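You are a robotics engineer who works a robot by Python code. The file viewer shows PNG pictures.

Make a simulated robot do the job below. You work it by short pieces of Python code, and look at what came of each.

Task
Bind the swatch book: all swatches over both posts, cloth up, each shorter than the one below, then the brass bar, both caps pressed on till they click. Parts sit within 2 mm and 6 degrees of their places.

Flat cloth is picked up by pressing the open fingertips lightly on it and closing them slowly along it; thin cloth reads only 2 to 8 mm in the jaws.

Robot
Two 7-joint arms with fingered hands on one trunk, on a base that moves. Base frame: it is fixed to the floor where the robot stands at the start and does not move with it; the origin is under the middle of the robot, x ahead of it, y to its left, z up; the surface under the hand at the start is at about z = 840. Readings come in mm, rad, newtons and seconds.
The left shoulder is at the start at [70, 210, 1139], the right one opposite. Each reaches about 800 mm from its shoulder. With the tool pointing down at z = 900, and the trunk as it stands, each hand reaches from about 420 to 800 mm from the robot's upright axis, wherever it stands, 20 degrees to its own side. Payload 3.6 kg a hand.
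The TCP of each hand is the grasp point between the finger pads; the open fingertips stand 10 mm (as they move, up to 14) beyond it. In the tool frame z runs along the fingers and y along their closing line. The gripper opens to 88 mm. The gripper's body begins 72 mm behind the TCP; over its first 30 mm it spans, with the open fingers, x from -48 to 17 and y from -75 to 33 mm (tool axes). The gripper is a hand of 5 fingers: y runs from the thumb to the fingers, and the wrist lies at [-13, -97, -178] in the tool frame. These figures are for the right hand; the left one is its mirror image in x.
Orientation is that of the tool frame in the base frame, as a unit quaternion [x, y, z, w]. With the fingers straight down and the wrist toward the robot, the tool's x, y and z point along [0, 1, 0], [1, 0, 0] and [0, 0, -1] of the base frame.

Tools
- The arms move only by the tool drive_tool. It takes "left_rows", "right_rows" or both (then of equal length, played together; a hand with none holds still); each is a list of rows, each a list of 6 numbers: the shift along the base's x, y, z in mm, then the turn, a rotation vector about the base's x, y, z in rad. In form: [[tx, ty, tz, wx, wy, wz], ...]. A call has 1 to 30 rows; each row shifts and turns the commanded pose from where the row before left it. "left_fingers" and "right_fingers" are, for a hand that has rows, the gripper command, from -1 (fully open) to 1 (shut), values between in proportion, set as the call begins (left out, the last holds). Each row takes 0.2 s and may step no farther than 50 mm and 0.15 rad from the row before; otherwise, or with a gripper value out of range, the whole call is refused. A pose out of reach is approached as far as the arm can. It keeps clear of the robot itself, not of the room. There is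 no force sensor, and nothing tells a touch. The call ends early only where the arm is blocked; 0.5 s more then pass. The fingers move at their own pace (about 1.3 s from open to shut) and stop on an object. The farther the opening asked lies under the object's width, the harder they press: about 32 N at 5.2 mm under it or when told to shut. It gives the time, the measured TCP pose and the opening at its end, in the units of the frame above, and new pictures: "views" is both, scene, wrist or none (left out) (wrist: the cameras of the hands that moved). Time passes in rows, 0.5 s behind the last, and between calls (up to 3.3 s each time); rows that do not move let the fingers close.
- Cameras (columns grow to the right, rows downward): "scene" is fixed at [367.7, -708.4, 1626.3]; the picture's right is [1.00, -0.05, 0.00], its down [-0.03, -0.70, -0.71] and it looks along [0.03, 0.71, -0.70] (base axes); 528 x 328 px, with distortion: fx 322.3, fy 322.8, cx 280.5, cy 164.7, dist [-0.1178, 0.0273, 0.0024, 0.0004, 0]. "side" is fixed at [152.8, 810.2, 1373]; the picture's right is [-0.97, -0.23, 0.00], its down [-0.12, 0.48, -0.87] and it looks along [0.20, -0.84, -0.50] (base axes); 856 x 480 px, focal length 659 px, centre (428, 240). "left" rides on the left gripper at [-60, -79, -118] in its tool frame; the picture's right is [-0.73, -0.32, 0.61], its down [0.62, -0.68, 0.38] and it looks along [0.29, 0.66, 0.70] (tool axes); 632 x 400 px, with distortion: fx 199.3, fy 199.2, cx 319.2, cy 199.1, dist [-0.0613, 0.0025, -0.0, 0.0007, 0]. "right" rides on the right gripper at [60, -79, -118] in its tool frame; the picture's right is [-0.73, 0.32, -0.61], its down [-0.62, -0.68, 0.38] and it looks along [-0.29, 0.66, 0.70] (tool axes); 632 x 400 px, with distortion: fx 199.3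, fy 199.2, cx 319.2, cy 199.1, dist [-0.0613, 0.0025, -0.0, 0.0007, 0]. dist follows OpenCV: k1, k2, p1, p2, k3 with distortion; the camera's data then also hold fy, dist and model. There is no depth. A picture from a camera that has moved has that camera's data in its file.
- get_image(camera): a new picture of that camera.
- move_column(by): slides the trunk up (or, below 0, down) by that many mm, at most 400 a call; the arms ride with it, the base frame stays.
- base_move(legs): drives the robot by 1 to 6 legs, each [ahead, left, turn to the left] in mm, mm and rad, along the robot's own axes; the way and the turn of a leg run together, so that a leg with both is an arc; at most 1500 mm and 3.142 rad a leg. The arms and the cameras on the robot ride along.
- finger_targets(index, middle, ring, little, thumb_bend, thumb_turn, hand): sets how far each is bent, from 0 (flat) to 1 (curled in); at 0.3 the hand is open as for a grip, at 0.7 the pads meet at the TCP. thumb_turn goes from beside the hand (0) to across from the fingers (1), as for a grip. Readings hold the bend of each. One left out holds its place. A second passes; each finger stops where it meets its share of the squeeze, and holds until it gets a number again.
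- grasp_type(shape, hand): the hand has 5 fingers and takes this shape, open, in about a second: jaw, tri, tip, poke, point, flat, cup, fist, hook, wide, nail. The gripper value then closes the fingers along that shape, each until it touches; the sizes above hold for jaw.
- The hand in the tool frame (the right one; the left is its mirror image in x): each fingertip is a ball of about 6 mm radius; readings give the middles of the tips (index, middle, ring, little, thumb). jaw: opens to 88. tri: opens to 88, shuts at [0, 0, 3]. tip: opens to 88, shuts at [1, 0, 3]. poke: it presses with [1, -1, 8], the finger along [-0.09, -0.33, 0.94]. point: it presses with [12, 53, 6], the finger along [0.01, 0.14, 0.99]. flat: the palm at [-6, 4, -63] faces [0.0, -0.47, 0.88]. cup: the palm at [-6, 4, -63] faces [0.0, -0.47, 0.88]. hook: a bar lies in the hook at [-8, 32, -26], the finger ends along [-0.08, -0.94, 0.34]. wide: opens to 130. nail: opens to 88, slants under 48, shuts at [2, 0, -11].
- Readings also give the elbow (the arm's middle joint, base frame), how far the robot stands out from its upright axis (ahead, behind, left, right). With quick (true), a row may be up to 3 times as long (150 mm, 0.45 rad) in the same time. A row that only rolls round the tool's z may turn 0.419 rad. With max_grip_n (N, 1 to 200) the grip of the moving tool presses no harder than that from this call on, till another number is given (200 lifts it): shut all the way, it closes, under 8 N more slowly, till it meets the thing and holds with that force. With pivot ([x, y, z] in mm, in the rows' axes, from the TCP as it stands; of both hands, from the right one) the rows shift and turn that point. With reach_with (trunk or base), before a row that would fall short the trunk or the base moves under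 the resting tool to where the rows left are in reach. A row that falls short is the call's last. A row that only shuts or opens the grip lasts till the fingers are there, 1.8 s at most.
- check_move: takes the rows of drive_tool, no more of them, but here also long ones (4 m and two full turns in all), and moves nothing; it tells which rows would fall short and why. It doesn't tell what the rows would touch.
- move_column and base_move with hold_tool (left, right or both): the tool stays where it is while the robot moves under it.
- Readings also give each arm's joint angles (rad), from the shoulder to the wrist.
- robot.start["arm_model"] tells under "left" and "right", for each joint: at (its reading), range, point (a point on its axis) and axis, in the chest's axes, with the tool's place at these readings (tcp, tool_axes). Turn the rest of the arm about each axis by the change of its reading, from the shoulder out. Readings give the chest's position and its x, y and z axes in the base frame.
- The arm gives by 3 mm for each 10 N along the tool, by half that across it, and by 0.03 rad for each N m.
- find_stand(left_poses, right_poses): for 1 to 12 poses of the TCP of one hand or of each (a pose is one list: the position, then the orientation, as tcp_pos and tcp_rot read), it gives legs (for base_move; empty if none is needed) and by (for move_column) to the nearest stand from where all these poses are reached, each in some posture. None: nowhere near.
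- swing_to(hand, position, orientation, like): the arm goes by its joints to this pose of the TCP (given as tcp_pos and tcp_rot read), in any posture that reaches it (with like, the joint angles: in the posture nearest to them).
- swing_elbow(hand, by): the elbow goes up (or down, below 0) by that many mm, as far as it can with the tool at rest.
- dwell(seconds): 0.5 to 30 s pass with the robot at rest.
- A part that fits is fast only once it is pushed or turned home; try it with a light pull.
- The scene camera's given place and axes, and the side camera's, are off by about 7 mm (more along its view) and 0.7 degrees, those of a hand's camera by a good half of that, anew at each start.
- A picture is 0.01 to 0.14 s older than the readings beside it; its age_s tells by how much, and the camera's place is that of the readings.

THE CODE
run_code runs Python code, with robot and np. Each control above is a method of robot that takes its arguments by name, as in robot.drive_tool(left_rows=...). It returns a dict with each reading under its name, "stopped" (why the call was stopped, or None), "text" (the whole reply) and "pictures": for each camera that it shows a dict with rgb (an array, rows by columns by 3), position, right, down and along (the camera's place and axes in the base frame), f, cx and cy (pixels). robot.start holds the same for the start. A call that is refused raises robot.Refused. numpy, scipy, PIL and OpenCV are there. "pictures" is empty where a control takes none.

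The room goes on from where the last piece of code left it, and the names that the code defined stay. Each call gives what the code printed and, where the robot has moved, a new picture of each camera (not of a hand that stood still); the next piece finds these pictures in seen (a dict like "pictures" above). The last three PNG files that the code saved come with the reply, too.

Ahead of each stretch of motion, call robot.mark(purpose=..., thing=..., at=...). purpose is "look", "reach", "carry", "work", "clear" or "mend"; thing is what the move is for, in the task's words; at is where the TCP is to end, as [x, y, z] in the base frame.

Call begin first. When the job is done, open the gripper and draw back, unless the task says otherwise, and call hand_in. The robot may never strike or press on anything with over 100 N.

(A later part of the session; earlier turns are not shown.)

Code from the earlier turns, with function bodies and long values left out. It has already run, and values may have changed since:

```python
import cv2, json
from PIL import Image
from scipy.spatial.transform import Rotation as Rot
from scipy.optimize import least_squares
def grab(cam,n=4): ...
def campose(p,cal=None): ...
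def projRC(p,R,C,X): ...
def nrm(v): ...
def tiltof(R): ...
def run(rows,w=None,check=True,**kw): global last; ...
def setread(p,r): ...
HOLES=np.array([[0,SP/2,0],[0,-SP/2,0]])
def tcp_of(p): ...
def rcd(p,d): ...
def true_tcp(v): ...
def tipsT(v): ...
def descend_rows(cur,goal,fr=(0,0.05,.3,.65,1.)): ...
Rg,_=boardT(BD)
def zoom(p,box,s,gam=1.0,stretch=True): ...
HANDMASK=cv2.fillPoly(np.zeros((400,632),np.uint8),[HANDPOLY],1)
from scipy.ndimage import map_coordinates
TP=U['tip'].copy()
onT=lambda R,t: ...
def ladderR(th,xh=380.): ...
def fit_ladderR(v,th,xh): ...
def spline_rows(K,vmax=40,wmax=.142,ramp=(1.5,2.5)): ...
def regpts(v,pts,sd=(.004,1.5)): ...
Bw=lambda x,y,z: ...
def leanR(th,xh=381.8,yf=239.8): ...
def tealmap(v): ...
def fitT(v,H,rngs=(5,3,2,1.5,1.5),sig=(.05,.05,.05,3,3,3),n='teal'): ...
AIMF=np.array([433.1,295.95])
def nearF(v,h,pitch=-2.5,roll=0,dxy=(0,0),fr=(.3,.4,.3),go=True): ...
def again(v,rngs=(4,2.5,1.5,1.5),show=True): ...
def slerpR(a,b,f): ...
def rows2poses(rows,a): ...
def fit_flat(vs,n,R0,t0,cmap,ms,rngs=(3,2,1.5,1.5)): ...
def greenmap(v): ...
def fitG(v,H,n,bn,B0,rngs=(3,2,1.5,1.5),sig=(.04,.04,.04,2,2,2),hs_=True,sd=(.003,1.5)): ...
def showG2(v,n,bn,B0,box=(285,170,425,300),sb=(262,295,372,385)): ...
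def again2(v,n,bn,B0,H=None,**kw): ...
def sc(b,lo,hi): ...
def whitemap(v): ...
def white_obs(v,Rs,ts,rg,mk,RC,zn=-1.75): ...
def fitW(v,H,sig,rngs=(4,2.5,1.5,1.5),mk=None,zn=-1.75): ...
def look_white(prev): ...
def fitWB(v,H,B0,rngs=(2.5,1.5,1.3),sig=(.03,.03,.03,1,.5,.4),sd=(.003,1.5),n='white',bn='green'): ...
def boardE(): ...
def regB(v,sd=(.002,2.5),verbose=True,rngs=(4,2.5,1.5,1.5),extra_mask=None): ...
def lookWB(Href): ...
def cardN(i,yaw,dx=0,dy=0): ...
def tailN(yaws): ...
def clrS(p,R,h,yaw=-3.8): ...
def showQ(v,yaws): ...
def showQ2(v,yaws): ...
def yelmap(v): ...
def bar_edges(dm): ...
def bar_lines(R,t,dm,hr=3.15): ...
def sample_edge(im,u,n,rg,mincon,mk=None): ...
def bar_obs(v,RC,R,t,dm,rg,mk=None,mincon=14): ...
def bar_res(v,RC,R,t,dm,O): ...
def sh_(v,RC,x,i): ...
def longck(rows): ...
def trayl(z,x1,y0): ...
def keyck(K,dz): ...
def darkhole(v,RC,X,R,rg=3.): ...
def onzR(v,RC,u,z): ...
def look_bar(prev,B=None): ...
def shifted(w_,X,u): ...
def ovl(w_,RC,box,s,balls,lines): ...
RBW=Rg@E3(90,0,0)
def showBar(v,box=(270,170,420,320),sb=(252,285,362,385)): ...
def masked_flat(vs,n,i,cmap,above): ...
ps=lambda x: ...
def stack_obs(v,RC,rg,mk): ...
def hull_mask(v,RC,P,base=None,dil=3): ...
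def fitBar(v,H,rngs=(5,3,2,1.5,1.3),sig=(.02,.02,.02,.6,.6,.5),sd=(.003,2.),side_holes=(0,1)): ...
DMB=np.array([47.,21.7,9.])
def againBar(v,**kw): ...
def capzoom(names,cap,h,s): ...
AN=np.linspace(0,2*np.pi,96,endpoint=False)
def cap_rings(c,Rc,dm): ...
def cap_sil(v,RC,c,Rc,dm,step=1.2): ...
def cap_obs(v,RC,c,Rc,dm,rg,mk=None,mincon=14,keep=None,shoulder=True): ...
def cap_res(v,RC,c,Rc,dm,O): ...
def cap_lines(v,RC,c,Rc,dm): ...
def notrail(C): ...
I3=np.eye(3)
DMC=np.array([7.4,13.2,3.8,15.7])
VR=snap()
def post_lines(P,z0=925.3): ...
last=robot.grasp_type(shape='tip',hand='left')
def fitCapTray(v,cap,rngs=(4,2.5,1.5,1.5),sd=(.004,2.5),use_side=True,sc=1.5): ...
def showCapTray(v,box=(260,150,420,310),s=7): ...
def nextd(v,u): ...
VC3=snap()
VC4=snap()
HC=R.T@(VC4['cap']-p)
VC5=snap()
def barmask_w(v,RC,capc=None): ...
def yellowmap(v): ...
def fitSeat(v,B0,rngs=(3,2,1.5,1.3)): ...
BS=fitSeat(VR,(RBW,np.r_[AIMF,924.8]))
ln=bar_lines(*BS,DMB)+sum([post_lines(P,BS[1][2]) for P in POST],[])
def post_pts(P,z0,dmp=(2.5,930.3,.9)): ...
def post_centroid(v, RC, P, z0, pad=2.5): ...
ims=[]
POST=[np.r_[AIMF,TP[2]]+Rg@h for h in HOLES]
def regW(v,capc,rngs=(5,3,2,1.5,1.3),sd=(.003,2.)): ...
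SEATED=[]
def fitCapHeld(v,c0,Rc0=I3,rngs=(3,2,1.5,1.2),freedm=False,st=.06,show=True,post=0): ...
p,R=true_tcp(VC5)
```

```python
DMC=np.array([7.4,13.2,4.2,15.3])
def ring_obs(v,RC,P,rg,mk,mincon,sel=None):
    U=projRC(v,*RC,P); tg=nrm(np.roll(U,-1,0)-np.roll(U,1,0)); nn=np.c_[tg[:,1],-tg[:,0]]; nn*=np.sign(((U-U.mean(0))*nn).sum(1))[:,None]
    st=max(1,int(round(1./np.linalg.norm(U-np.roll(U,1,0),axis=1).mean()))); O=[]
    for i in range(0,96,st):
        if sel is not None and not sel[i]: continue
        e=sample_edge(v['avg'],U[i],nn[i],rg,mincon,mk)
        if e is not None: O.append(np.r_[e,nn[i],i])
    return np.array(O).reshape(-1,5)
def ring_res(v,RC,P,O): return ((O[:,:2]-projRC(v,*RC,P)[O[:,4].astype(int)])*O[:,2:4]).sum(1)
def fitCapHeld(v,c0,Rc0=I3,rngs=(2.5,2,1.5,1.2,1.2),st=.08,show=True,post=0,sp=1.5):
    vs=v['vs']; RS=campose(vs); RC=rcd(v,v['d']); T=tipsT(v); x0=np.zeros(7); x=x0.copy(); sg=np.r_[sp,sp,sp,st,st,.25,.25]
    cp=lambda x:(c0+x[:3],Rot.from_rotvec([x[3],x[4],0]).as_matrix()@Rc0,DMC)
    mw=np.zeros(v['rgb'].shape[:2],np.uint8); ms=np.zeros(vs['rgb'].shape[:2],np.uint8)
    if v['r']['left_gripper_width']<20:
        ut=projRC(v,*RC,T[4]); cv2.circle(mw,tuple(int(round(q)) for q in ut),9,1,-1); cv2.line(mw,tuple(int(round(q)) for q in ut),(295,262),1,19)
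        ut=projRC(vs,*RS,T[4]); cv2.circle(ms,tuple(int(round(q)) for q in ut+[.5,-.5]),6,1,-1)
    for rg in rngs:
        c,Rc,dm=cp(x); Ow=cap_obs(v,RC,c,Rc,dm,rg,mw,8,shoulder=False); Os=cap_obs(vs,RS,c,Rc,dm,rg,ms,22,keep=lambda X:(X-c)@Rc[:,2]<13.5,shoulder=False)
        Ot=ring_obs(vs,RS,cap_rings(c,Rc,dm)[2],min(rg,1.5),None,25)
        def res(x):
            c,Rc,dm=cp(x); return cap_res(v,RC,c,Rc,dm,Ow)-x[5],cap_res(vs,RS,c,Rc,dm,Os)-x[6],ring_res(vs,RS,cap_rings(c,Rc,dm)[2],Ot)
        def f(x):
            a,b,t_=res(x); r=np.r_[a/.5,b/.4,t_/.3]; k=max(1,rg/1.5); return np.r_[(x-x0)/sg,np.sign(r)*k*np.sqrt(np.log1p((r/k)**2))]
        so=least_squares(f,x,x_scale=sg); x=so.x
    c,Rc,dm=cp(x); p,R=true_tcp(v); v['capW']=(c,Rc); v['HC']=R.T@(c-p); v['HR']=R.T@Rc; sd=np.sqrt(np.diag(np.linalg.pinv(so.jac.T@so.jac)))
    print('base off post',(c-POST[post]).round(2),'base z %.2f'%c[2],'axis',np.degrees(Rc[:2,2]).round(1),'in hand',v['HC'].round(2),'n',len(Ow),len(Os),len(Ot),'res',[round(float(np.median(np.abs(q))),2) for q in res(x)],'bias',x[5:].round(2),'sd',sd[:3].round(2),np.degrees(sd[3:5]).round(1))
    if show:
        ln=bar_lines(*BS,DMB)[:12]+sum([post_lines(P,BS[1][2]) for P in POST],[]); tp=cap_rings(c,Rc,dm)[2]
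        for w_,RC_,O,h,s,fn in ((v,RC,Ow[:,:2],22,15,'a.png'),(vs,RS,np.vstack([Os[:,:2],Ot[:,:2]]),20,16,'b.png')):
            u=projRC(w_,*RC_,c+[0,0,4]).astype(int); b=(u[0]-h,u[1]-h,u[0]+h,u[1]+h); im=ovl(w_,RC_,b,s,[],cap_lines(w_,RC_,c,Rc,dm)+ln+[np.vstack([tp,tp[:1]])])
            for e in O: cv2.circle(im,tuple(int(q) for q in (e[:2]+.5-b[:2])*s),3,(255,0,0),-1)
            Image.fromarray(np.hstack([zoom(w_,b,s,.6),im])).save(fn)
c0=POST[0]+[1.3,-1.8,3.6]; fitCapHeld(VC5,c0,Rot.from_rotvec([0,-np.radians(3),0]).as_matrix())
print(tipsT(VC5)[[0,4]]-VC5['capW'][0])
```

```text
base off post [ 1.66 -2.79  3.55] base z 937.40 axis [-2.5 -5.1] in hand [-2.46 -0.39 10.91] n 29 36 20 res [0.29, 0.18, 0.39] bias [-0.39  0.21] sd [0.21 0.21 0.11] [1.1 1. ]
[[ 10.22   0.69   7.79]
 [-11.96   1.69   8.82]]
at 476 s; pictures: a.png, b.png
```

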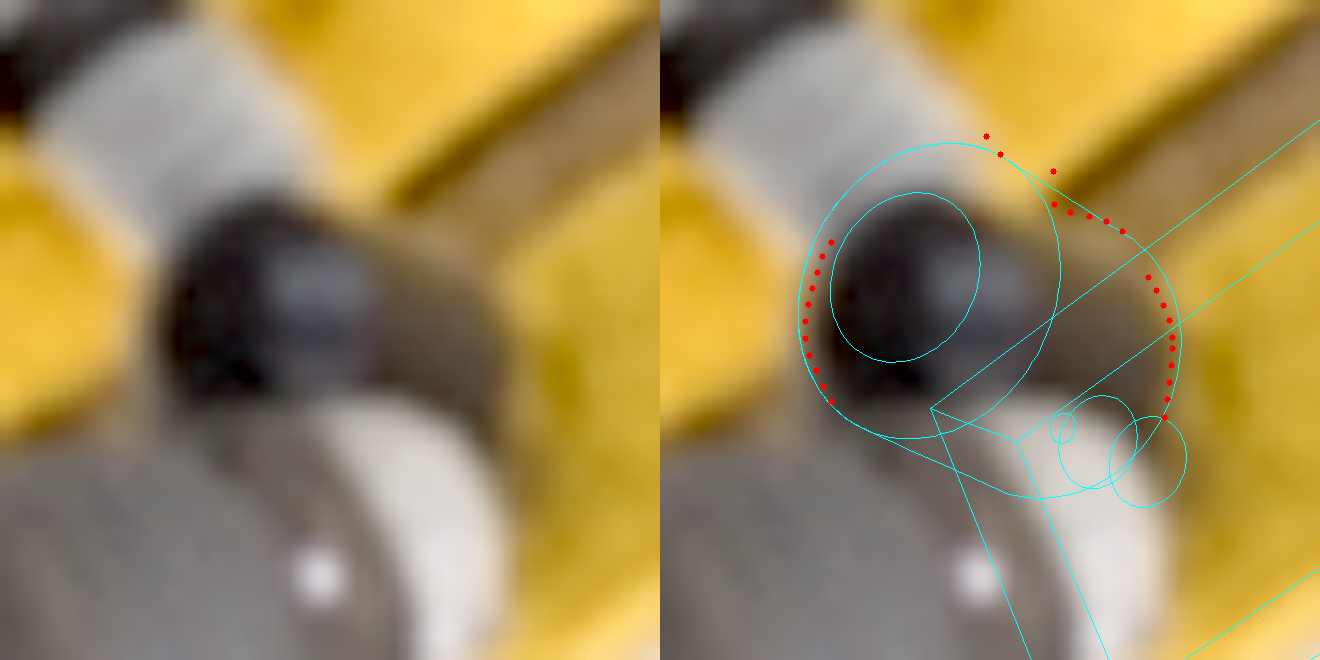

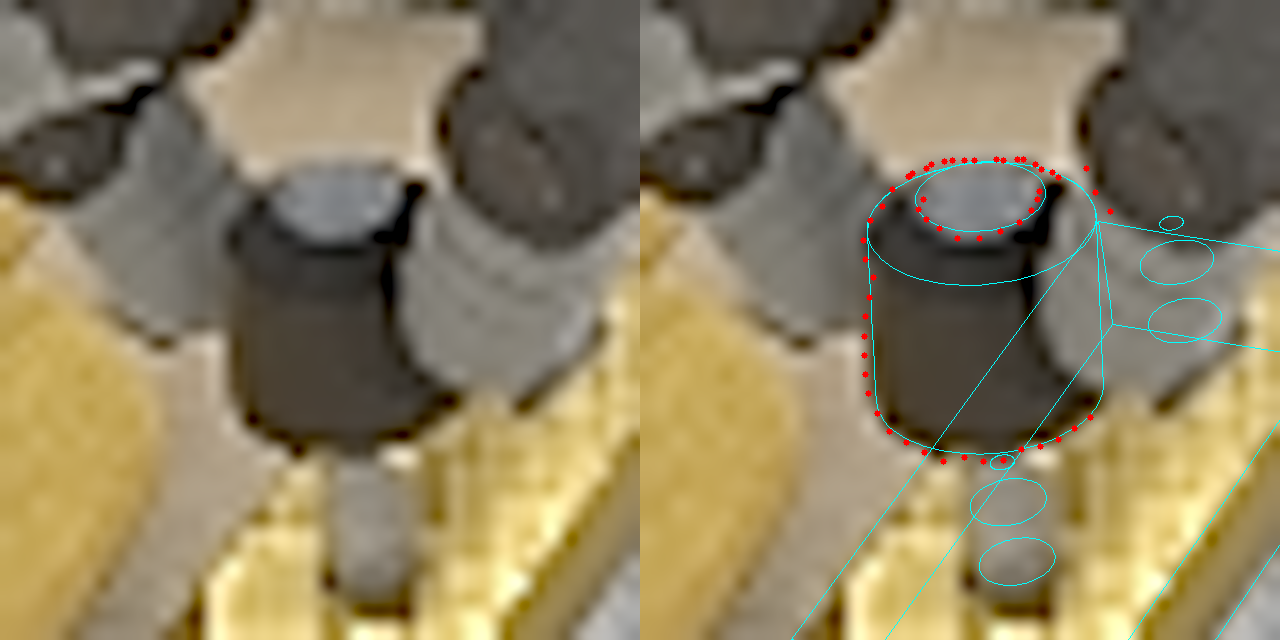

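```python
ims=[]
for v in (VR,VC4,VC5):
    p,R=true_tcp(v); vs=v['vs']; RS=campose(vs); u=projRC(vs,*RS,p).astype(int); b=(u[0]-28,u[1]-22,u[0]+28,u[1]+22)
    ims.append(ovl(vs,RS,b,8,[(X,6) for X in tipsT(v)[[0,4]]],[])); print(p.round(1),np.array(v['r']['left_tcp_pos']),tcp_of(v)[0].round(1))
im2=[]
for v in (VC3,VC4,VC5):
    p,R=true_tcp(v); RC=rcd(v,v['d']); c=p+R@HC
    im2.append(np.vstack([zoom(v,(300,212,356,268),8,.55),ovl(v,RC,(300,212,356,268),8,[],cap_lines(v,RC,c if v is not VC3 else v['cap'],I3,DMC))]))
Image.fromarray(np.vstack([np.hstack(ims),np.hstack(im2)])).save('a.png')
```

```text
[432.7 297.4 955.1] [431.4 297.6 954.7] [431.2 297.6 953.7]
[541.4  80.5 860.2] [541.3  81.3 858.9] [539.4  80.8 857.9]
[435.5 309.1 948.3] [432.9 310.2 948.8] [432.6 309.  949.1]
at 476 s; pictures: a.png
```

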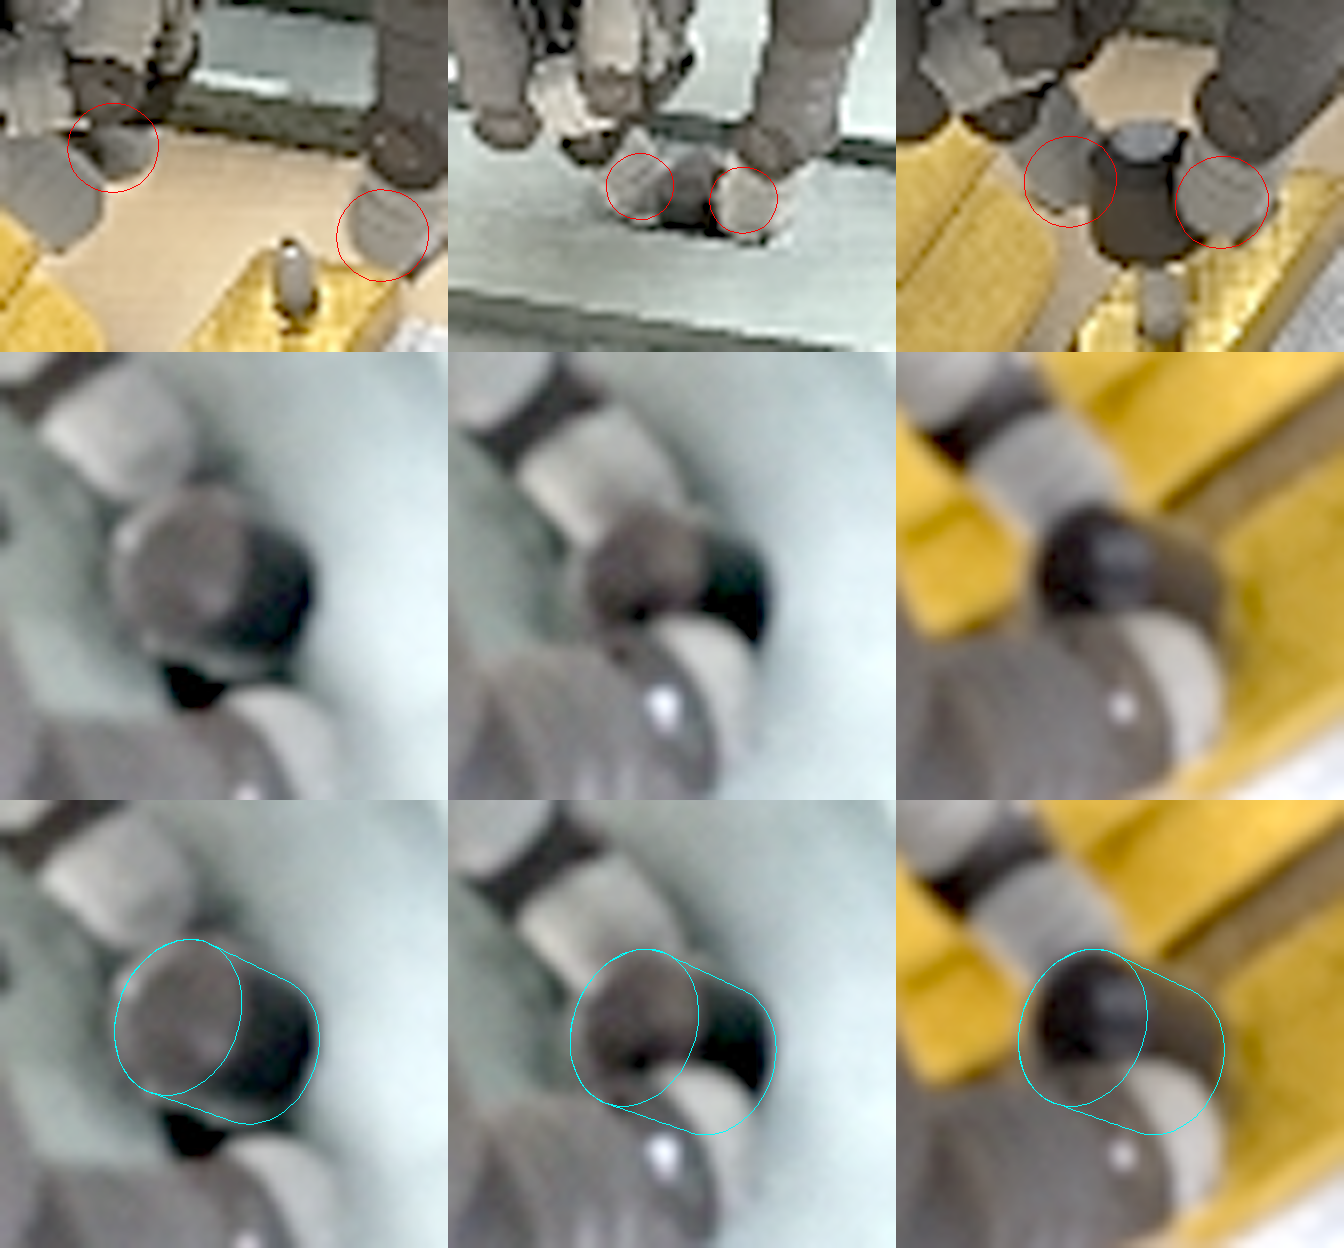

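```python
def fitCapJ(v,HC0,HR0,rngs=(3,2,1.5,1.2,1.2),sh=(.5,.5,.5),st=.07,post=0,sd=(.003,1.5),show=True,usebar=True):
    vs=v['vs']; RS=campose(vs); x0=np.r_[v['d'],np.zeros(7)]; x=x0.copy(); sg=np.r_[[sd[0]]*3,[sd[1]]*3,sh,st,st,.25,.25]; ym=yellowmap(v)
    def cp(x):
        t,R0=tcp_of(v); p=t+x[3:6]; R=Rot.from_rotvec(x[:3]).as_matrix()@R0; Q=Rot.from_rotvec([x[9],x[10],0]).as_matrix(); Rc=R@HR0; g=p+R@HC0+Rc[:,2]*8+x[6:9]
        return g-Q@Rc[:,2]*8,Q@Rc,DMC
    for rg in rngs:
        RC=rcd(v,x[:6]); v['d']=x[:6].copy(); T=tipsT(v); c,Rc,dm=cp(x); m=barmask_w(v,RC,[c]+SEATED)
        D=stack_obs(v,RC,rg,hull_mask(v,RC,np.vstack(bar_lines(*BS,DMB+[0,0,1])),m,5)); Ob=[o for o in bar_obs(ym,RC,*BS,DMB,rg,m,10) if not o[4]] if usebar else []
        mw=np.zeros(v['rgb'].shape[:2],np.uint8); ms=np.zeros(vs['rgb'].shape[:2],np.uint8)
        ut=projRC(v,*RC,T[4]); cv2.circle(mw,tuple(int(round(q)) for q in ut),9,1,-1); cv2.line(mw,tuple(int(round(q)) for q in ut),(295,262),1,19)
        ut=projRC(v,*RC,T[0]); cv2.circle(mw,tuple(int(round(q)) for q in ut),9,1,-1)
        ut=projRC(vs,*RS,T[4]); cv2.circle(ms,tuple(int(round(q)) for q in ut+[.5,-.5]),6,1,-1)
        for cs_ in SEATED: ms=hull_mask(vs,RS,np.vstack(cap_rings(cs_,I3,DMC)),ms,1)
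        Ow=cap_obs(v,RC,c,Rc,dm,min(rg,1.5),mw,8,shoulder=False); Os=cap_obs(vs,RS,c,Rc,dm,rg,ms,22,keep=lambda X:(X-c)@Rc[:,2]<13.5,shoulder=False); Ot=ring_obs(vs,RS,cap_rings(c,Rc,dm)[2],min(rg,1.5),None,25)
        def res(x):
            RC=rcd(v,x[:6]); c,Rc,dm=cp(x)
            return [((projRC(v,*RC,X)-uv)*nn).sum(1) if len(X) else np.zeros(0) for _,X,uv,nn,s,kd in D],bar_res(v,RC,*BS,DMB,Ob),cap_res(v,RC,c,Rc,dm,Ow)-x[11],cap_res(vs,RS,c,Rc,dm,Os)-x[12],ring_res(vs,RS,cap_rings(c,Rc,dm)[2],Ot)
        def f(x):
            a,b,w_,s_,t_=res(x); r=np.concatenate([q/d[4] for q,d in zip(a,D)]+[b/.8,w_/.8,s_/.5,t_/.4]); k=max(1,rg/1.5); return np.r_[(x-x0)/sg,np.sign(r)*k*np.sqrt(np.log1p((r/k)**2))]
        x=least_squares(f,x,x_scale=sg).x
    v['d']=x[:6].copy(); RC=rcd(v,v['d']); c,Rc,dm=cp(x); p,R=true_tcp(v); v['capW']=(c,Rc); v['HC']=R.T@(c-p); v['HR']=R.T@Rc; a,b,w_,s_,t_=res(x)
    print('base off post',(c-POST[post]).round(2),'base z %.2f'%c[2],'axis',np.degrees(Rc[:2,2]).round(1),'in hand',v['HC'].round(2),'tcp',p.round(1),'d',np.degrees(x[:3]).round(2),x[3:6].round(1),'n',len(Ow),len(Os),len(Ot),'res',[round(float(np.median(np.abs(q))),2) if len(q) else None for q in (w_,s_,t_)],'bias',x[11:].round(2))
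    ie=np.array([o[0] for o in Ob]); print('  ',{d[0]:{int(k):round(float(np.median(r[d[5]==k])),1) for k in np.unique(d[5])} for d,r in zip(D,a)},{bar_edges(DMB)[k][4]:round(float(np.median(b[ie==k])),2) for k in np.unique(ie)})
    if show:
        ln=bar_lines(*BS,DMB)[:12]+sum([post_lines(P,BS[1][2]) for P in POST],[]); tp=cap_rings(c,Rc,dm)[2]
        for w_,RC_,O,h,s,fn in ((v,RC,Ow[:,:2],36,9,'a.png'),(vs,RS,np.vstack([Os[:,:2],Ot[:,:2]]),24,14,'b.png')):
            u=projRC(w_,*RC_,c+[0,-8*(w_ is v)*(1-2*post),2]).astype(int); b=(u[0]-h,u[1]-h,u[0]+h,u[1]+h); im=ovl(w_,RC_,b,s,[],cap_lines(w_,RC_,c,Rc,dm)+ln+[np.vstack([tp,tp[:1]])])
            for e in O: cv2.circle(im,tuple(int(q) for q in (e[:2]+.5-b[:2])*s),2,(255,0,0),-1)
            Image.fromarray(np.hstack([zoom(w_,b,s,.6),im])).save(fn)
HR0=true_tcp(VC4)[1].T; d5=VC5['d'].copy()
VC5['d']=d5+[0,0,0,-.6,-.4,1.3]; fitCapJ(VC5,HC,HR0,usebar=False,show=False)
VC5['d']=d5+[0,0,0,-.6,-.4,1.3]; fitCapJ(VC5,HC,HR0)
```

```text
base off post [ 0.65 -1.57  4.94] base z 938.79 axis [-1.8 -1.8] in hand [-0.67 -1.14 12.59] tcp [435.2 308.5 951.4] d [ 0.58 -0.   -0.17] [ 2.6 -0.6  2.3] n 19 37 20 res [0.35, 0.17, 0.34] bias [-0.15  0.14]
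   {'white': {0: 0.0, 1: 0.0, 4: -0.0}, 'green': {0: -0.1, 1: 0.5}, 'teal': {0: -0.5, 1: 0.4}, 'blue': {0: -0.5, 1: 0.7}, 'boardfar': {0: -0.5}, 'boardhead': {0: 0.2}} {}
base off post [ 1.2  -1.69  4.61] base z 938.47 axis [-3.3 -3.5] in hand [-0.86 -0.6  12.45] tcp [435.2 308.5 950.9] d [ 0.57  0.   -0.19] [ 2.7 -0.5  1.8] n 15 39 20 res [0.34, 0.12, 0.27] bias [-0.08  0.1 ]
   {'white': {0: 0.2, 1: 0.0, 4: -0.1}, 'green': {0: 0.1, 1: 0.5}, 'teal': {0: -0.3, 1: 0.5}, 'blue': {0: -0.4, 1: 0.8}, 'boardfar': {0: -0.4}, 'boardhead': {0: 0.4}} {'t0': 0.15, 'b2': 1.11, 'b3': -0.02, 'v3': 0.06}
at 476 s; pictures: a.png, b.png
```

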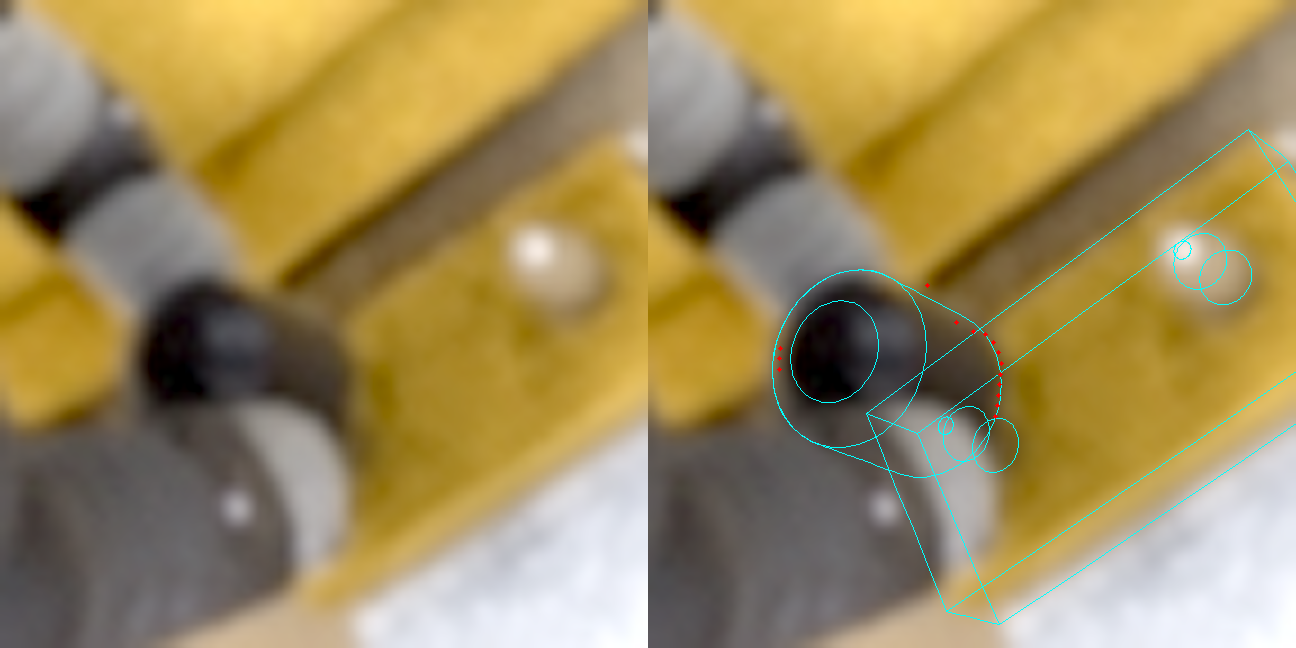

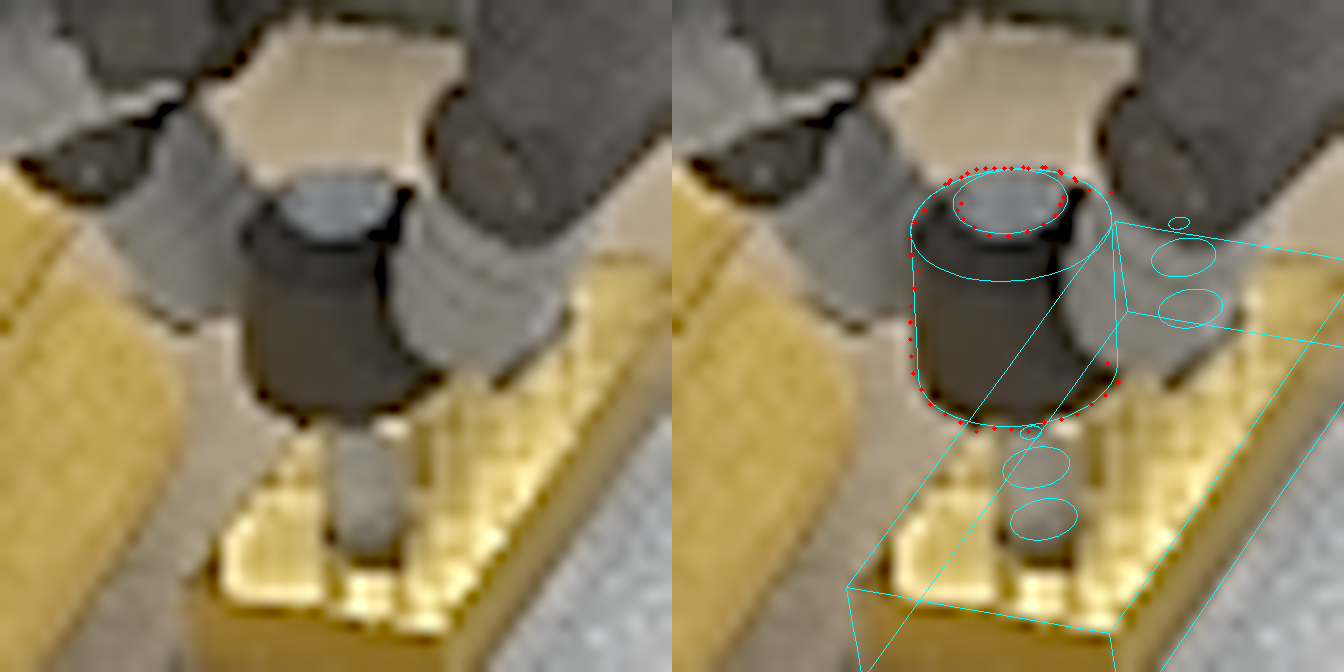

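```python
p,R=true_tcp(VC5); c,Rc=VC5['capW']; w=np.radians([-1.4,4.0,0]); Q=Rot.from_rotvec(w).as_matrix()
goal=(POST[0]+[-.1,.1,2.0]-Q@(c-p),Q@R); print(goal[0]-p)
rows=descend_rows((p,R),goal,fr=(.2,.6,1.))
run(rows)
def againCap(v,post=0,**kw):
    u=setread(grab('left',6),last); u['vs']=grab('side',8); u['d']=nextd(v,u); fitCapJ(u,v['HC'],v['HR'],post=post,**kw); print(last['left_fingertips'][0],last['left_fingertips'][4]); return u
VC5['HR']=R.T@Rot.from_rotvec(np.radians([1.4,-4,0])).as_matrix()
VC6=againCap(VC5,sh=(.3,.3,.3),st=.04)
```

```text
[-0.44  2.09 -2.71]
t 477.2 None [432.5 313.9 947.2] yaw -1.38 tilt [-1.9   4.08] w 12.0 q [ 1.55  2.23 -1.63  1.88  1.64 -0.92 -0.08] el [  60.  293. 1154.] chest 1153.1
base off post [-0.48  1.65  2.52] base z 936.37 axis [ 1.6 -2.3] in hand [-0.73 -0.8  12.78] tcp [434.6 312.  949. ] d [ 0.61  0.   -0.14] [ 1.  -2.2  1.3] n 25 36 20 res [0.2, 0.17, 0.18] bias [-0.08  0.13]
   {'white': {0: 0.1, 1: 0.2, 4: 0.0}, 'green': {0: -0.3, 1: 0.4}, 'teal': {0: -0.3, 1: 0.2}, 'blue': {0: -0.4, 1: 0.9}, 'boardfar': {0: -0.2}, 'boardhead': {0: -0.0}} {'t0': 0.19, 'b3': -0.21, 'v3': 0.7}
[-1.5, 9.8, 3.1] [-1.1, -12.4, 2.1]
at 477 s; pictures: scene, left, side, a.png, b.png
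```

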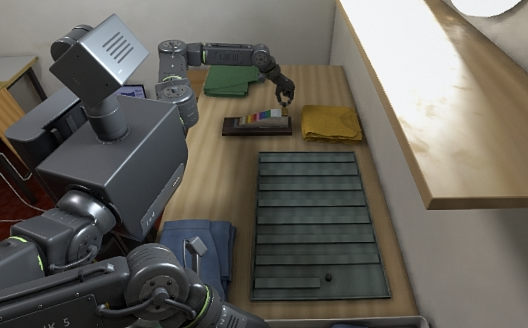

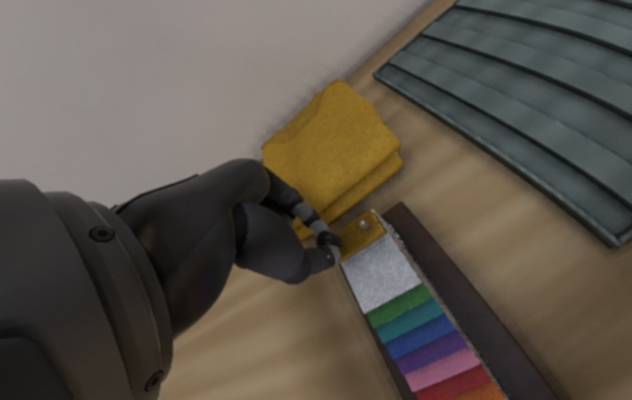

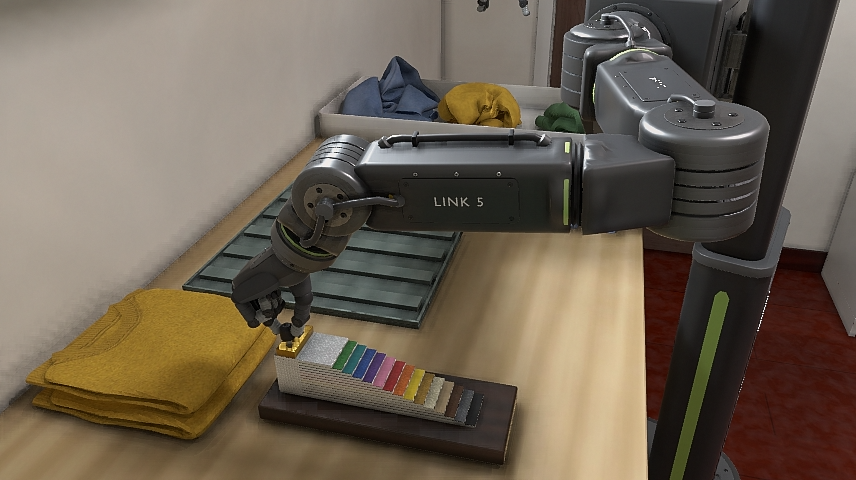

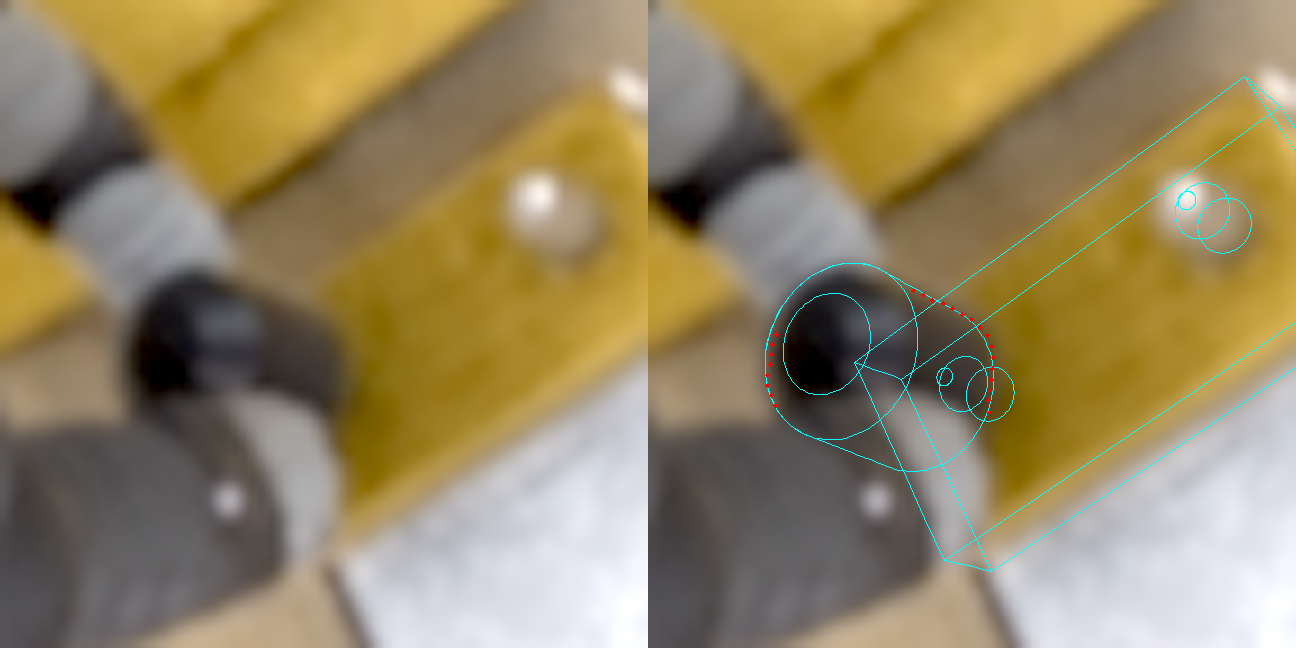

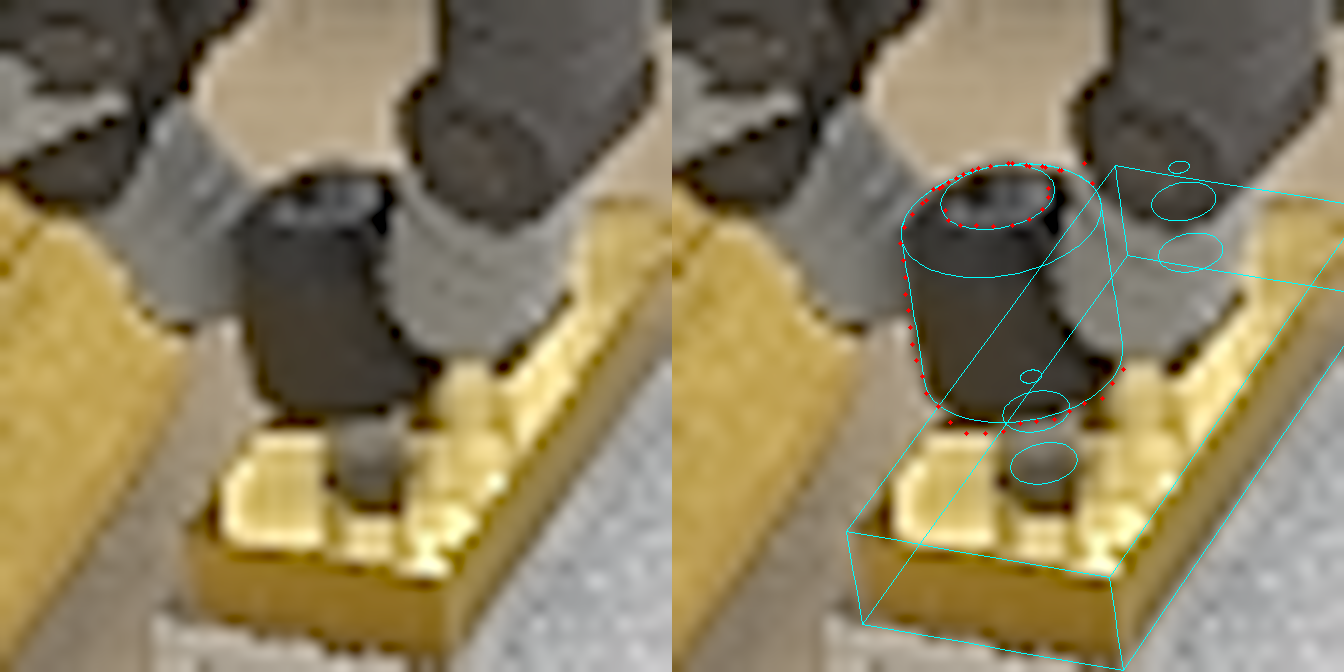

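```python
from scipy.ndimage import gaussian_filter, shift as ndshift
def post_shift(v,P,show=None):
    RC=rcd(v,v['d']) if v['name']=='left' else campose(v)
    U=projRC(v,*RC,post_pts(P,925.2)); s=8; lo=np.floor(U.min(0)-4).astype(int); hi=np.ceil(U.max(0)+4).astype(int)
    m=np.zeros(((hi[1]-lo[1])*s,(hi[0]-lo[0])*s),np.uint8); cv2.fillPoly(m,[cv2.convexHull(((U-lo+.5)*s-.5).astype(np.float32)).round().astype(np.int32)],1)
    a=v['avg'][lo[1]:hi[1],lo[0]:hi[0]]; g=a[...,2]/(a[...,0]+5); g=np.minimum(g,np.percentile(g,85)); yy,xx=np.mgrid[:g.shape[0],:g.shape[1]]
    near=cv2.dilate(m,cv2.getStructuringElement(cv2.MORPH_ELLIPSE,(41,41)))[s//2::s,s//2::s]>0
    M=gaussian_filter(m.astype(float),1.1*s)
    def f(q):
        mm=map_coordinates(M,[(yy-q[1]+.5)*s-.5,(xx-q[0]+.5)*s-.5],order=1); A=np.c_[mm[near],np.ones(near.sum()),xx[near],yy[near]]; k=np.linalg.lstsq(A,g[near],rcond=None)[0]; return A@k-g[near]
    q=least_squares(f,[0.01,0.01],diff_step=None,x_scale=.1).x
    J=np.stack([projRC(v,*RC,P-[0,0,4]+e)-projRC(v,*RC,P-[0,0,4]) for e in np.eye(3)[:2]],1)
    return q.round(2),np.linalg.solve(J,q).round(2)
for nm,v in (('VR',VR),('VC5',VC5),('VC6',VC6)): print(nm,post_shift(v,POST[1]))
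print('side',post_shift(VR['vs'],POST[0]),post_shift(VR['vs'],POST[1]))
```

```text
VR (array([-0.37, -0.15]), array([0.32, 0.21]))
VC5 (array([-0.52, -0.56]), array([0.67, 0.11]))
VC6 (array([-0.44, -0.31]), array([0.44, 0.15]))
side (array([0.13, 0.08]), array([-0.19,  0.09])) (array([ 0.53, -0.43]), array([-0.27, -0.85]))
at 477 s; pictures: none, as the robot has not moved
```

```python
run([[0.5,-1.4,-1.0,0,0,0]])
VC7=againCap(VC6,sh=(.3,.3,.3),st=.03)
```

```text
t 477.7 None [433.7 312.2 946.7] yaw -1.54 tilt [-1.81  4.  ] w 12.0 q [ 1.54  2.23 -1.63  1.88  1.64 -0.92 -0.07] el [  60.  294. 1156.] chest 1153.1
base off post [0.16 0.17 1.93] base z 935.79 axis [ 0.5 -3.1] in hand [-0.65 -0.75 12.98] tcp [435.2 310.5 948.7] d [ 0.64 -0.03 -0.13] [ 1.3 -0.9  3.2] n 23 36 19 res [0.24, 0.21, 0.3] bias [-0.01  0.04]
   {'white': {0: 0.1, 1: 0.1, 4: 0.1}, 'green': {0: -0.4, 1: 0.4}, 'teal': {0: -0.5, 1: 0.3}, 'blue': {0: -0.6, 1: 0.7}, 'boardfar': {0: -0.2}, 'boardhead': {0: -0.2}} {'t0': 0.15, 'b3': -0.22, 'v3': 0.47}
[-1.5, 9.8, 3.1] [-1.1, -12.4, 2.1]
at 478 s; pictures: scene, side, a.png, b.png
```

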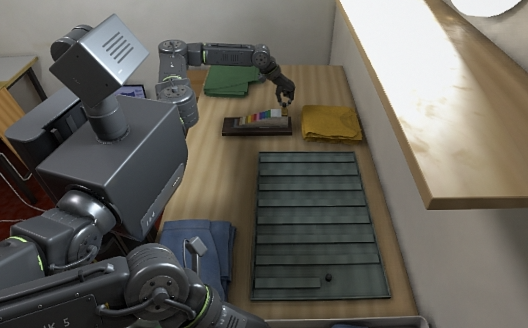

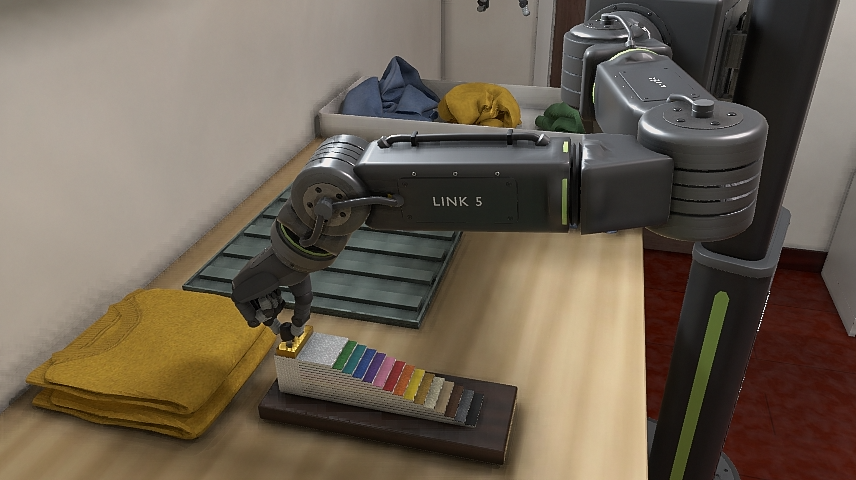

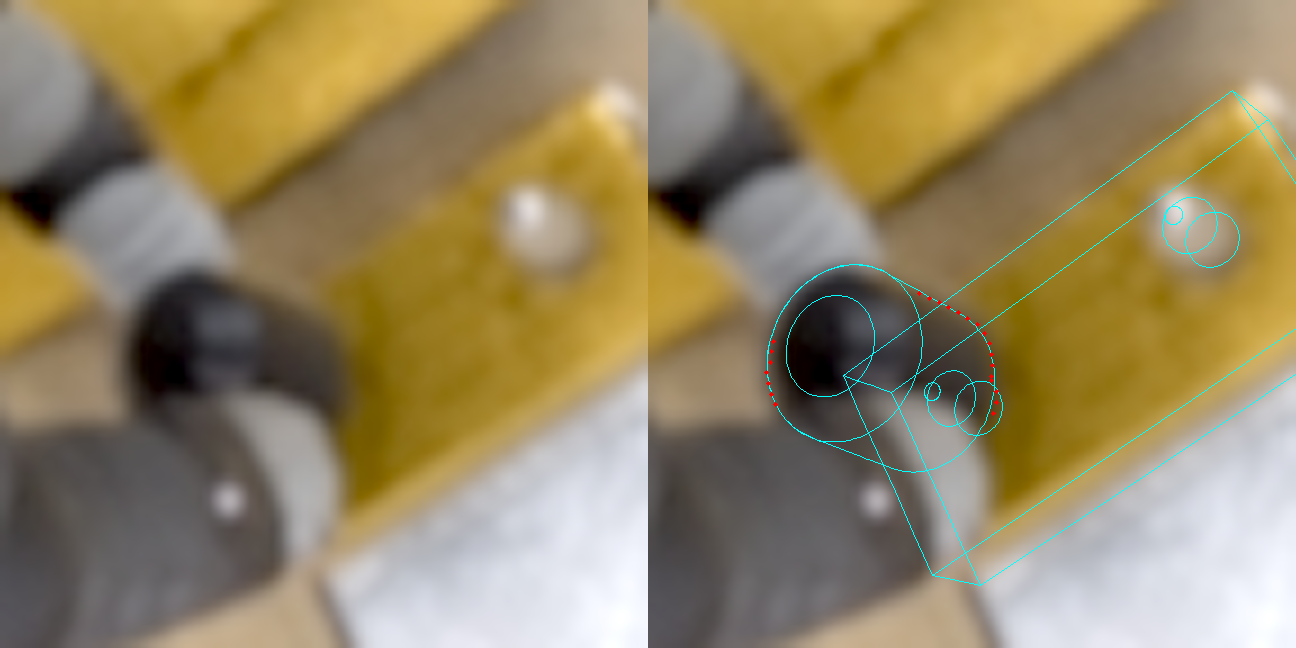

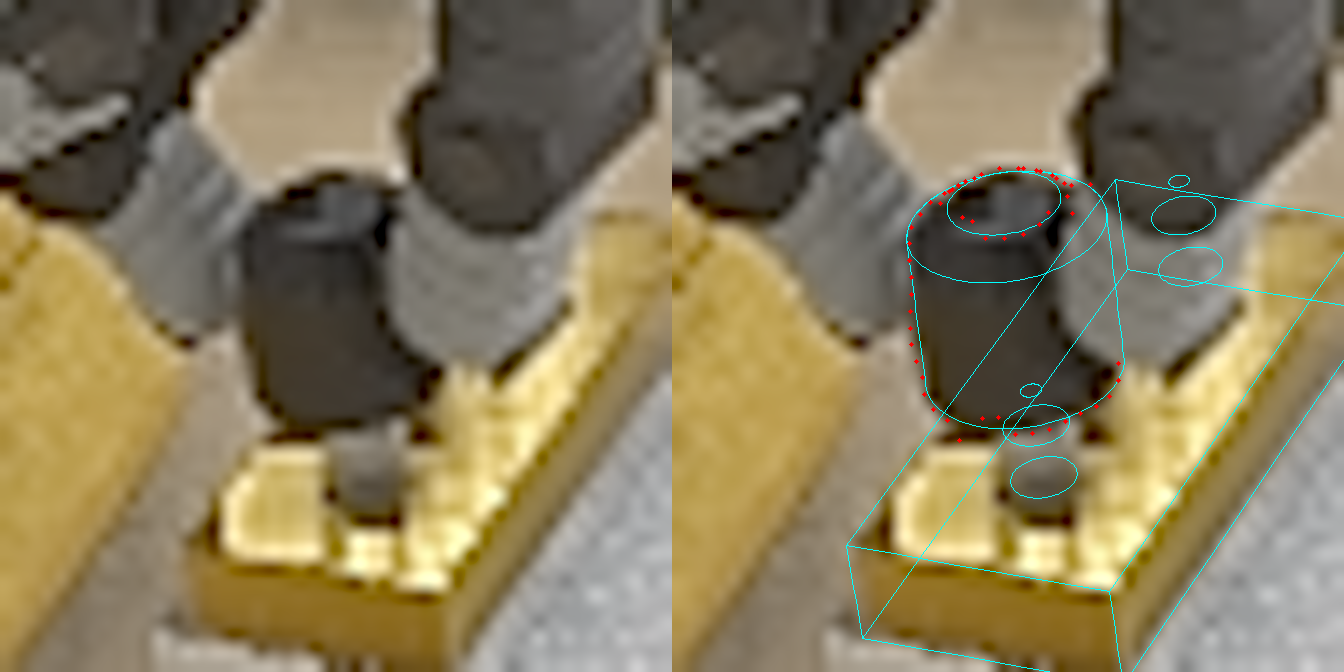

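```python
run([[-0.1,-0.2,-2,0,0,0],[0,-0.1,-2,0,0,0],[0,0,-2,0,0,0]])
VC8=againCap(VC7,sh=(.5,.5,.5),st=.04)
```

```text
t 478.6 None [432.6 311.6 940.5] yaw -1.54 tilt [-1.81  4.  ] w 12.0 q [ 1.54  2.23 -1.65  1.88  1.63 -0.9  -0.08] el [  61.  292. 1155.] chest 1153.1
base off post [-0.29  0.09 -4.61] base z 929.24 axis [-0.  -2.8] in hand [-0.47 -0.78 13.07] tcp [434.8 310.2 942.2] d [ 0.67 -0.08 -0.1 ] [ 0.6 -0.1  3.9] n 23 32 20 res [0.17, 0.17, 0.27] bias [-0.11  0.14]
   {'white': {0: -0.1, 1: -0.0, 4: 0.1}, 'green': {0: -0.6, 1: 0.7}, 'teal': {0: -0.8, 1: 0.3}, 'blue': {0: -0.8, 1: 0.8}, 'boardfar': {0: -0.4}, 'boardhead': {0: -0.4}} {'t0': 0.14, 'b3': -0.06, 'v3': 0.46}
[-1.5, 9.8, 3.1] [-1.1, -12.4, 2.1]
at 479 s; pictures: scene, left, side, a.png, b.png
```

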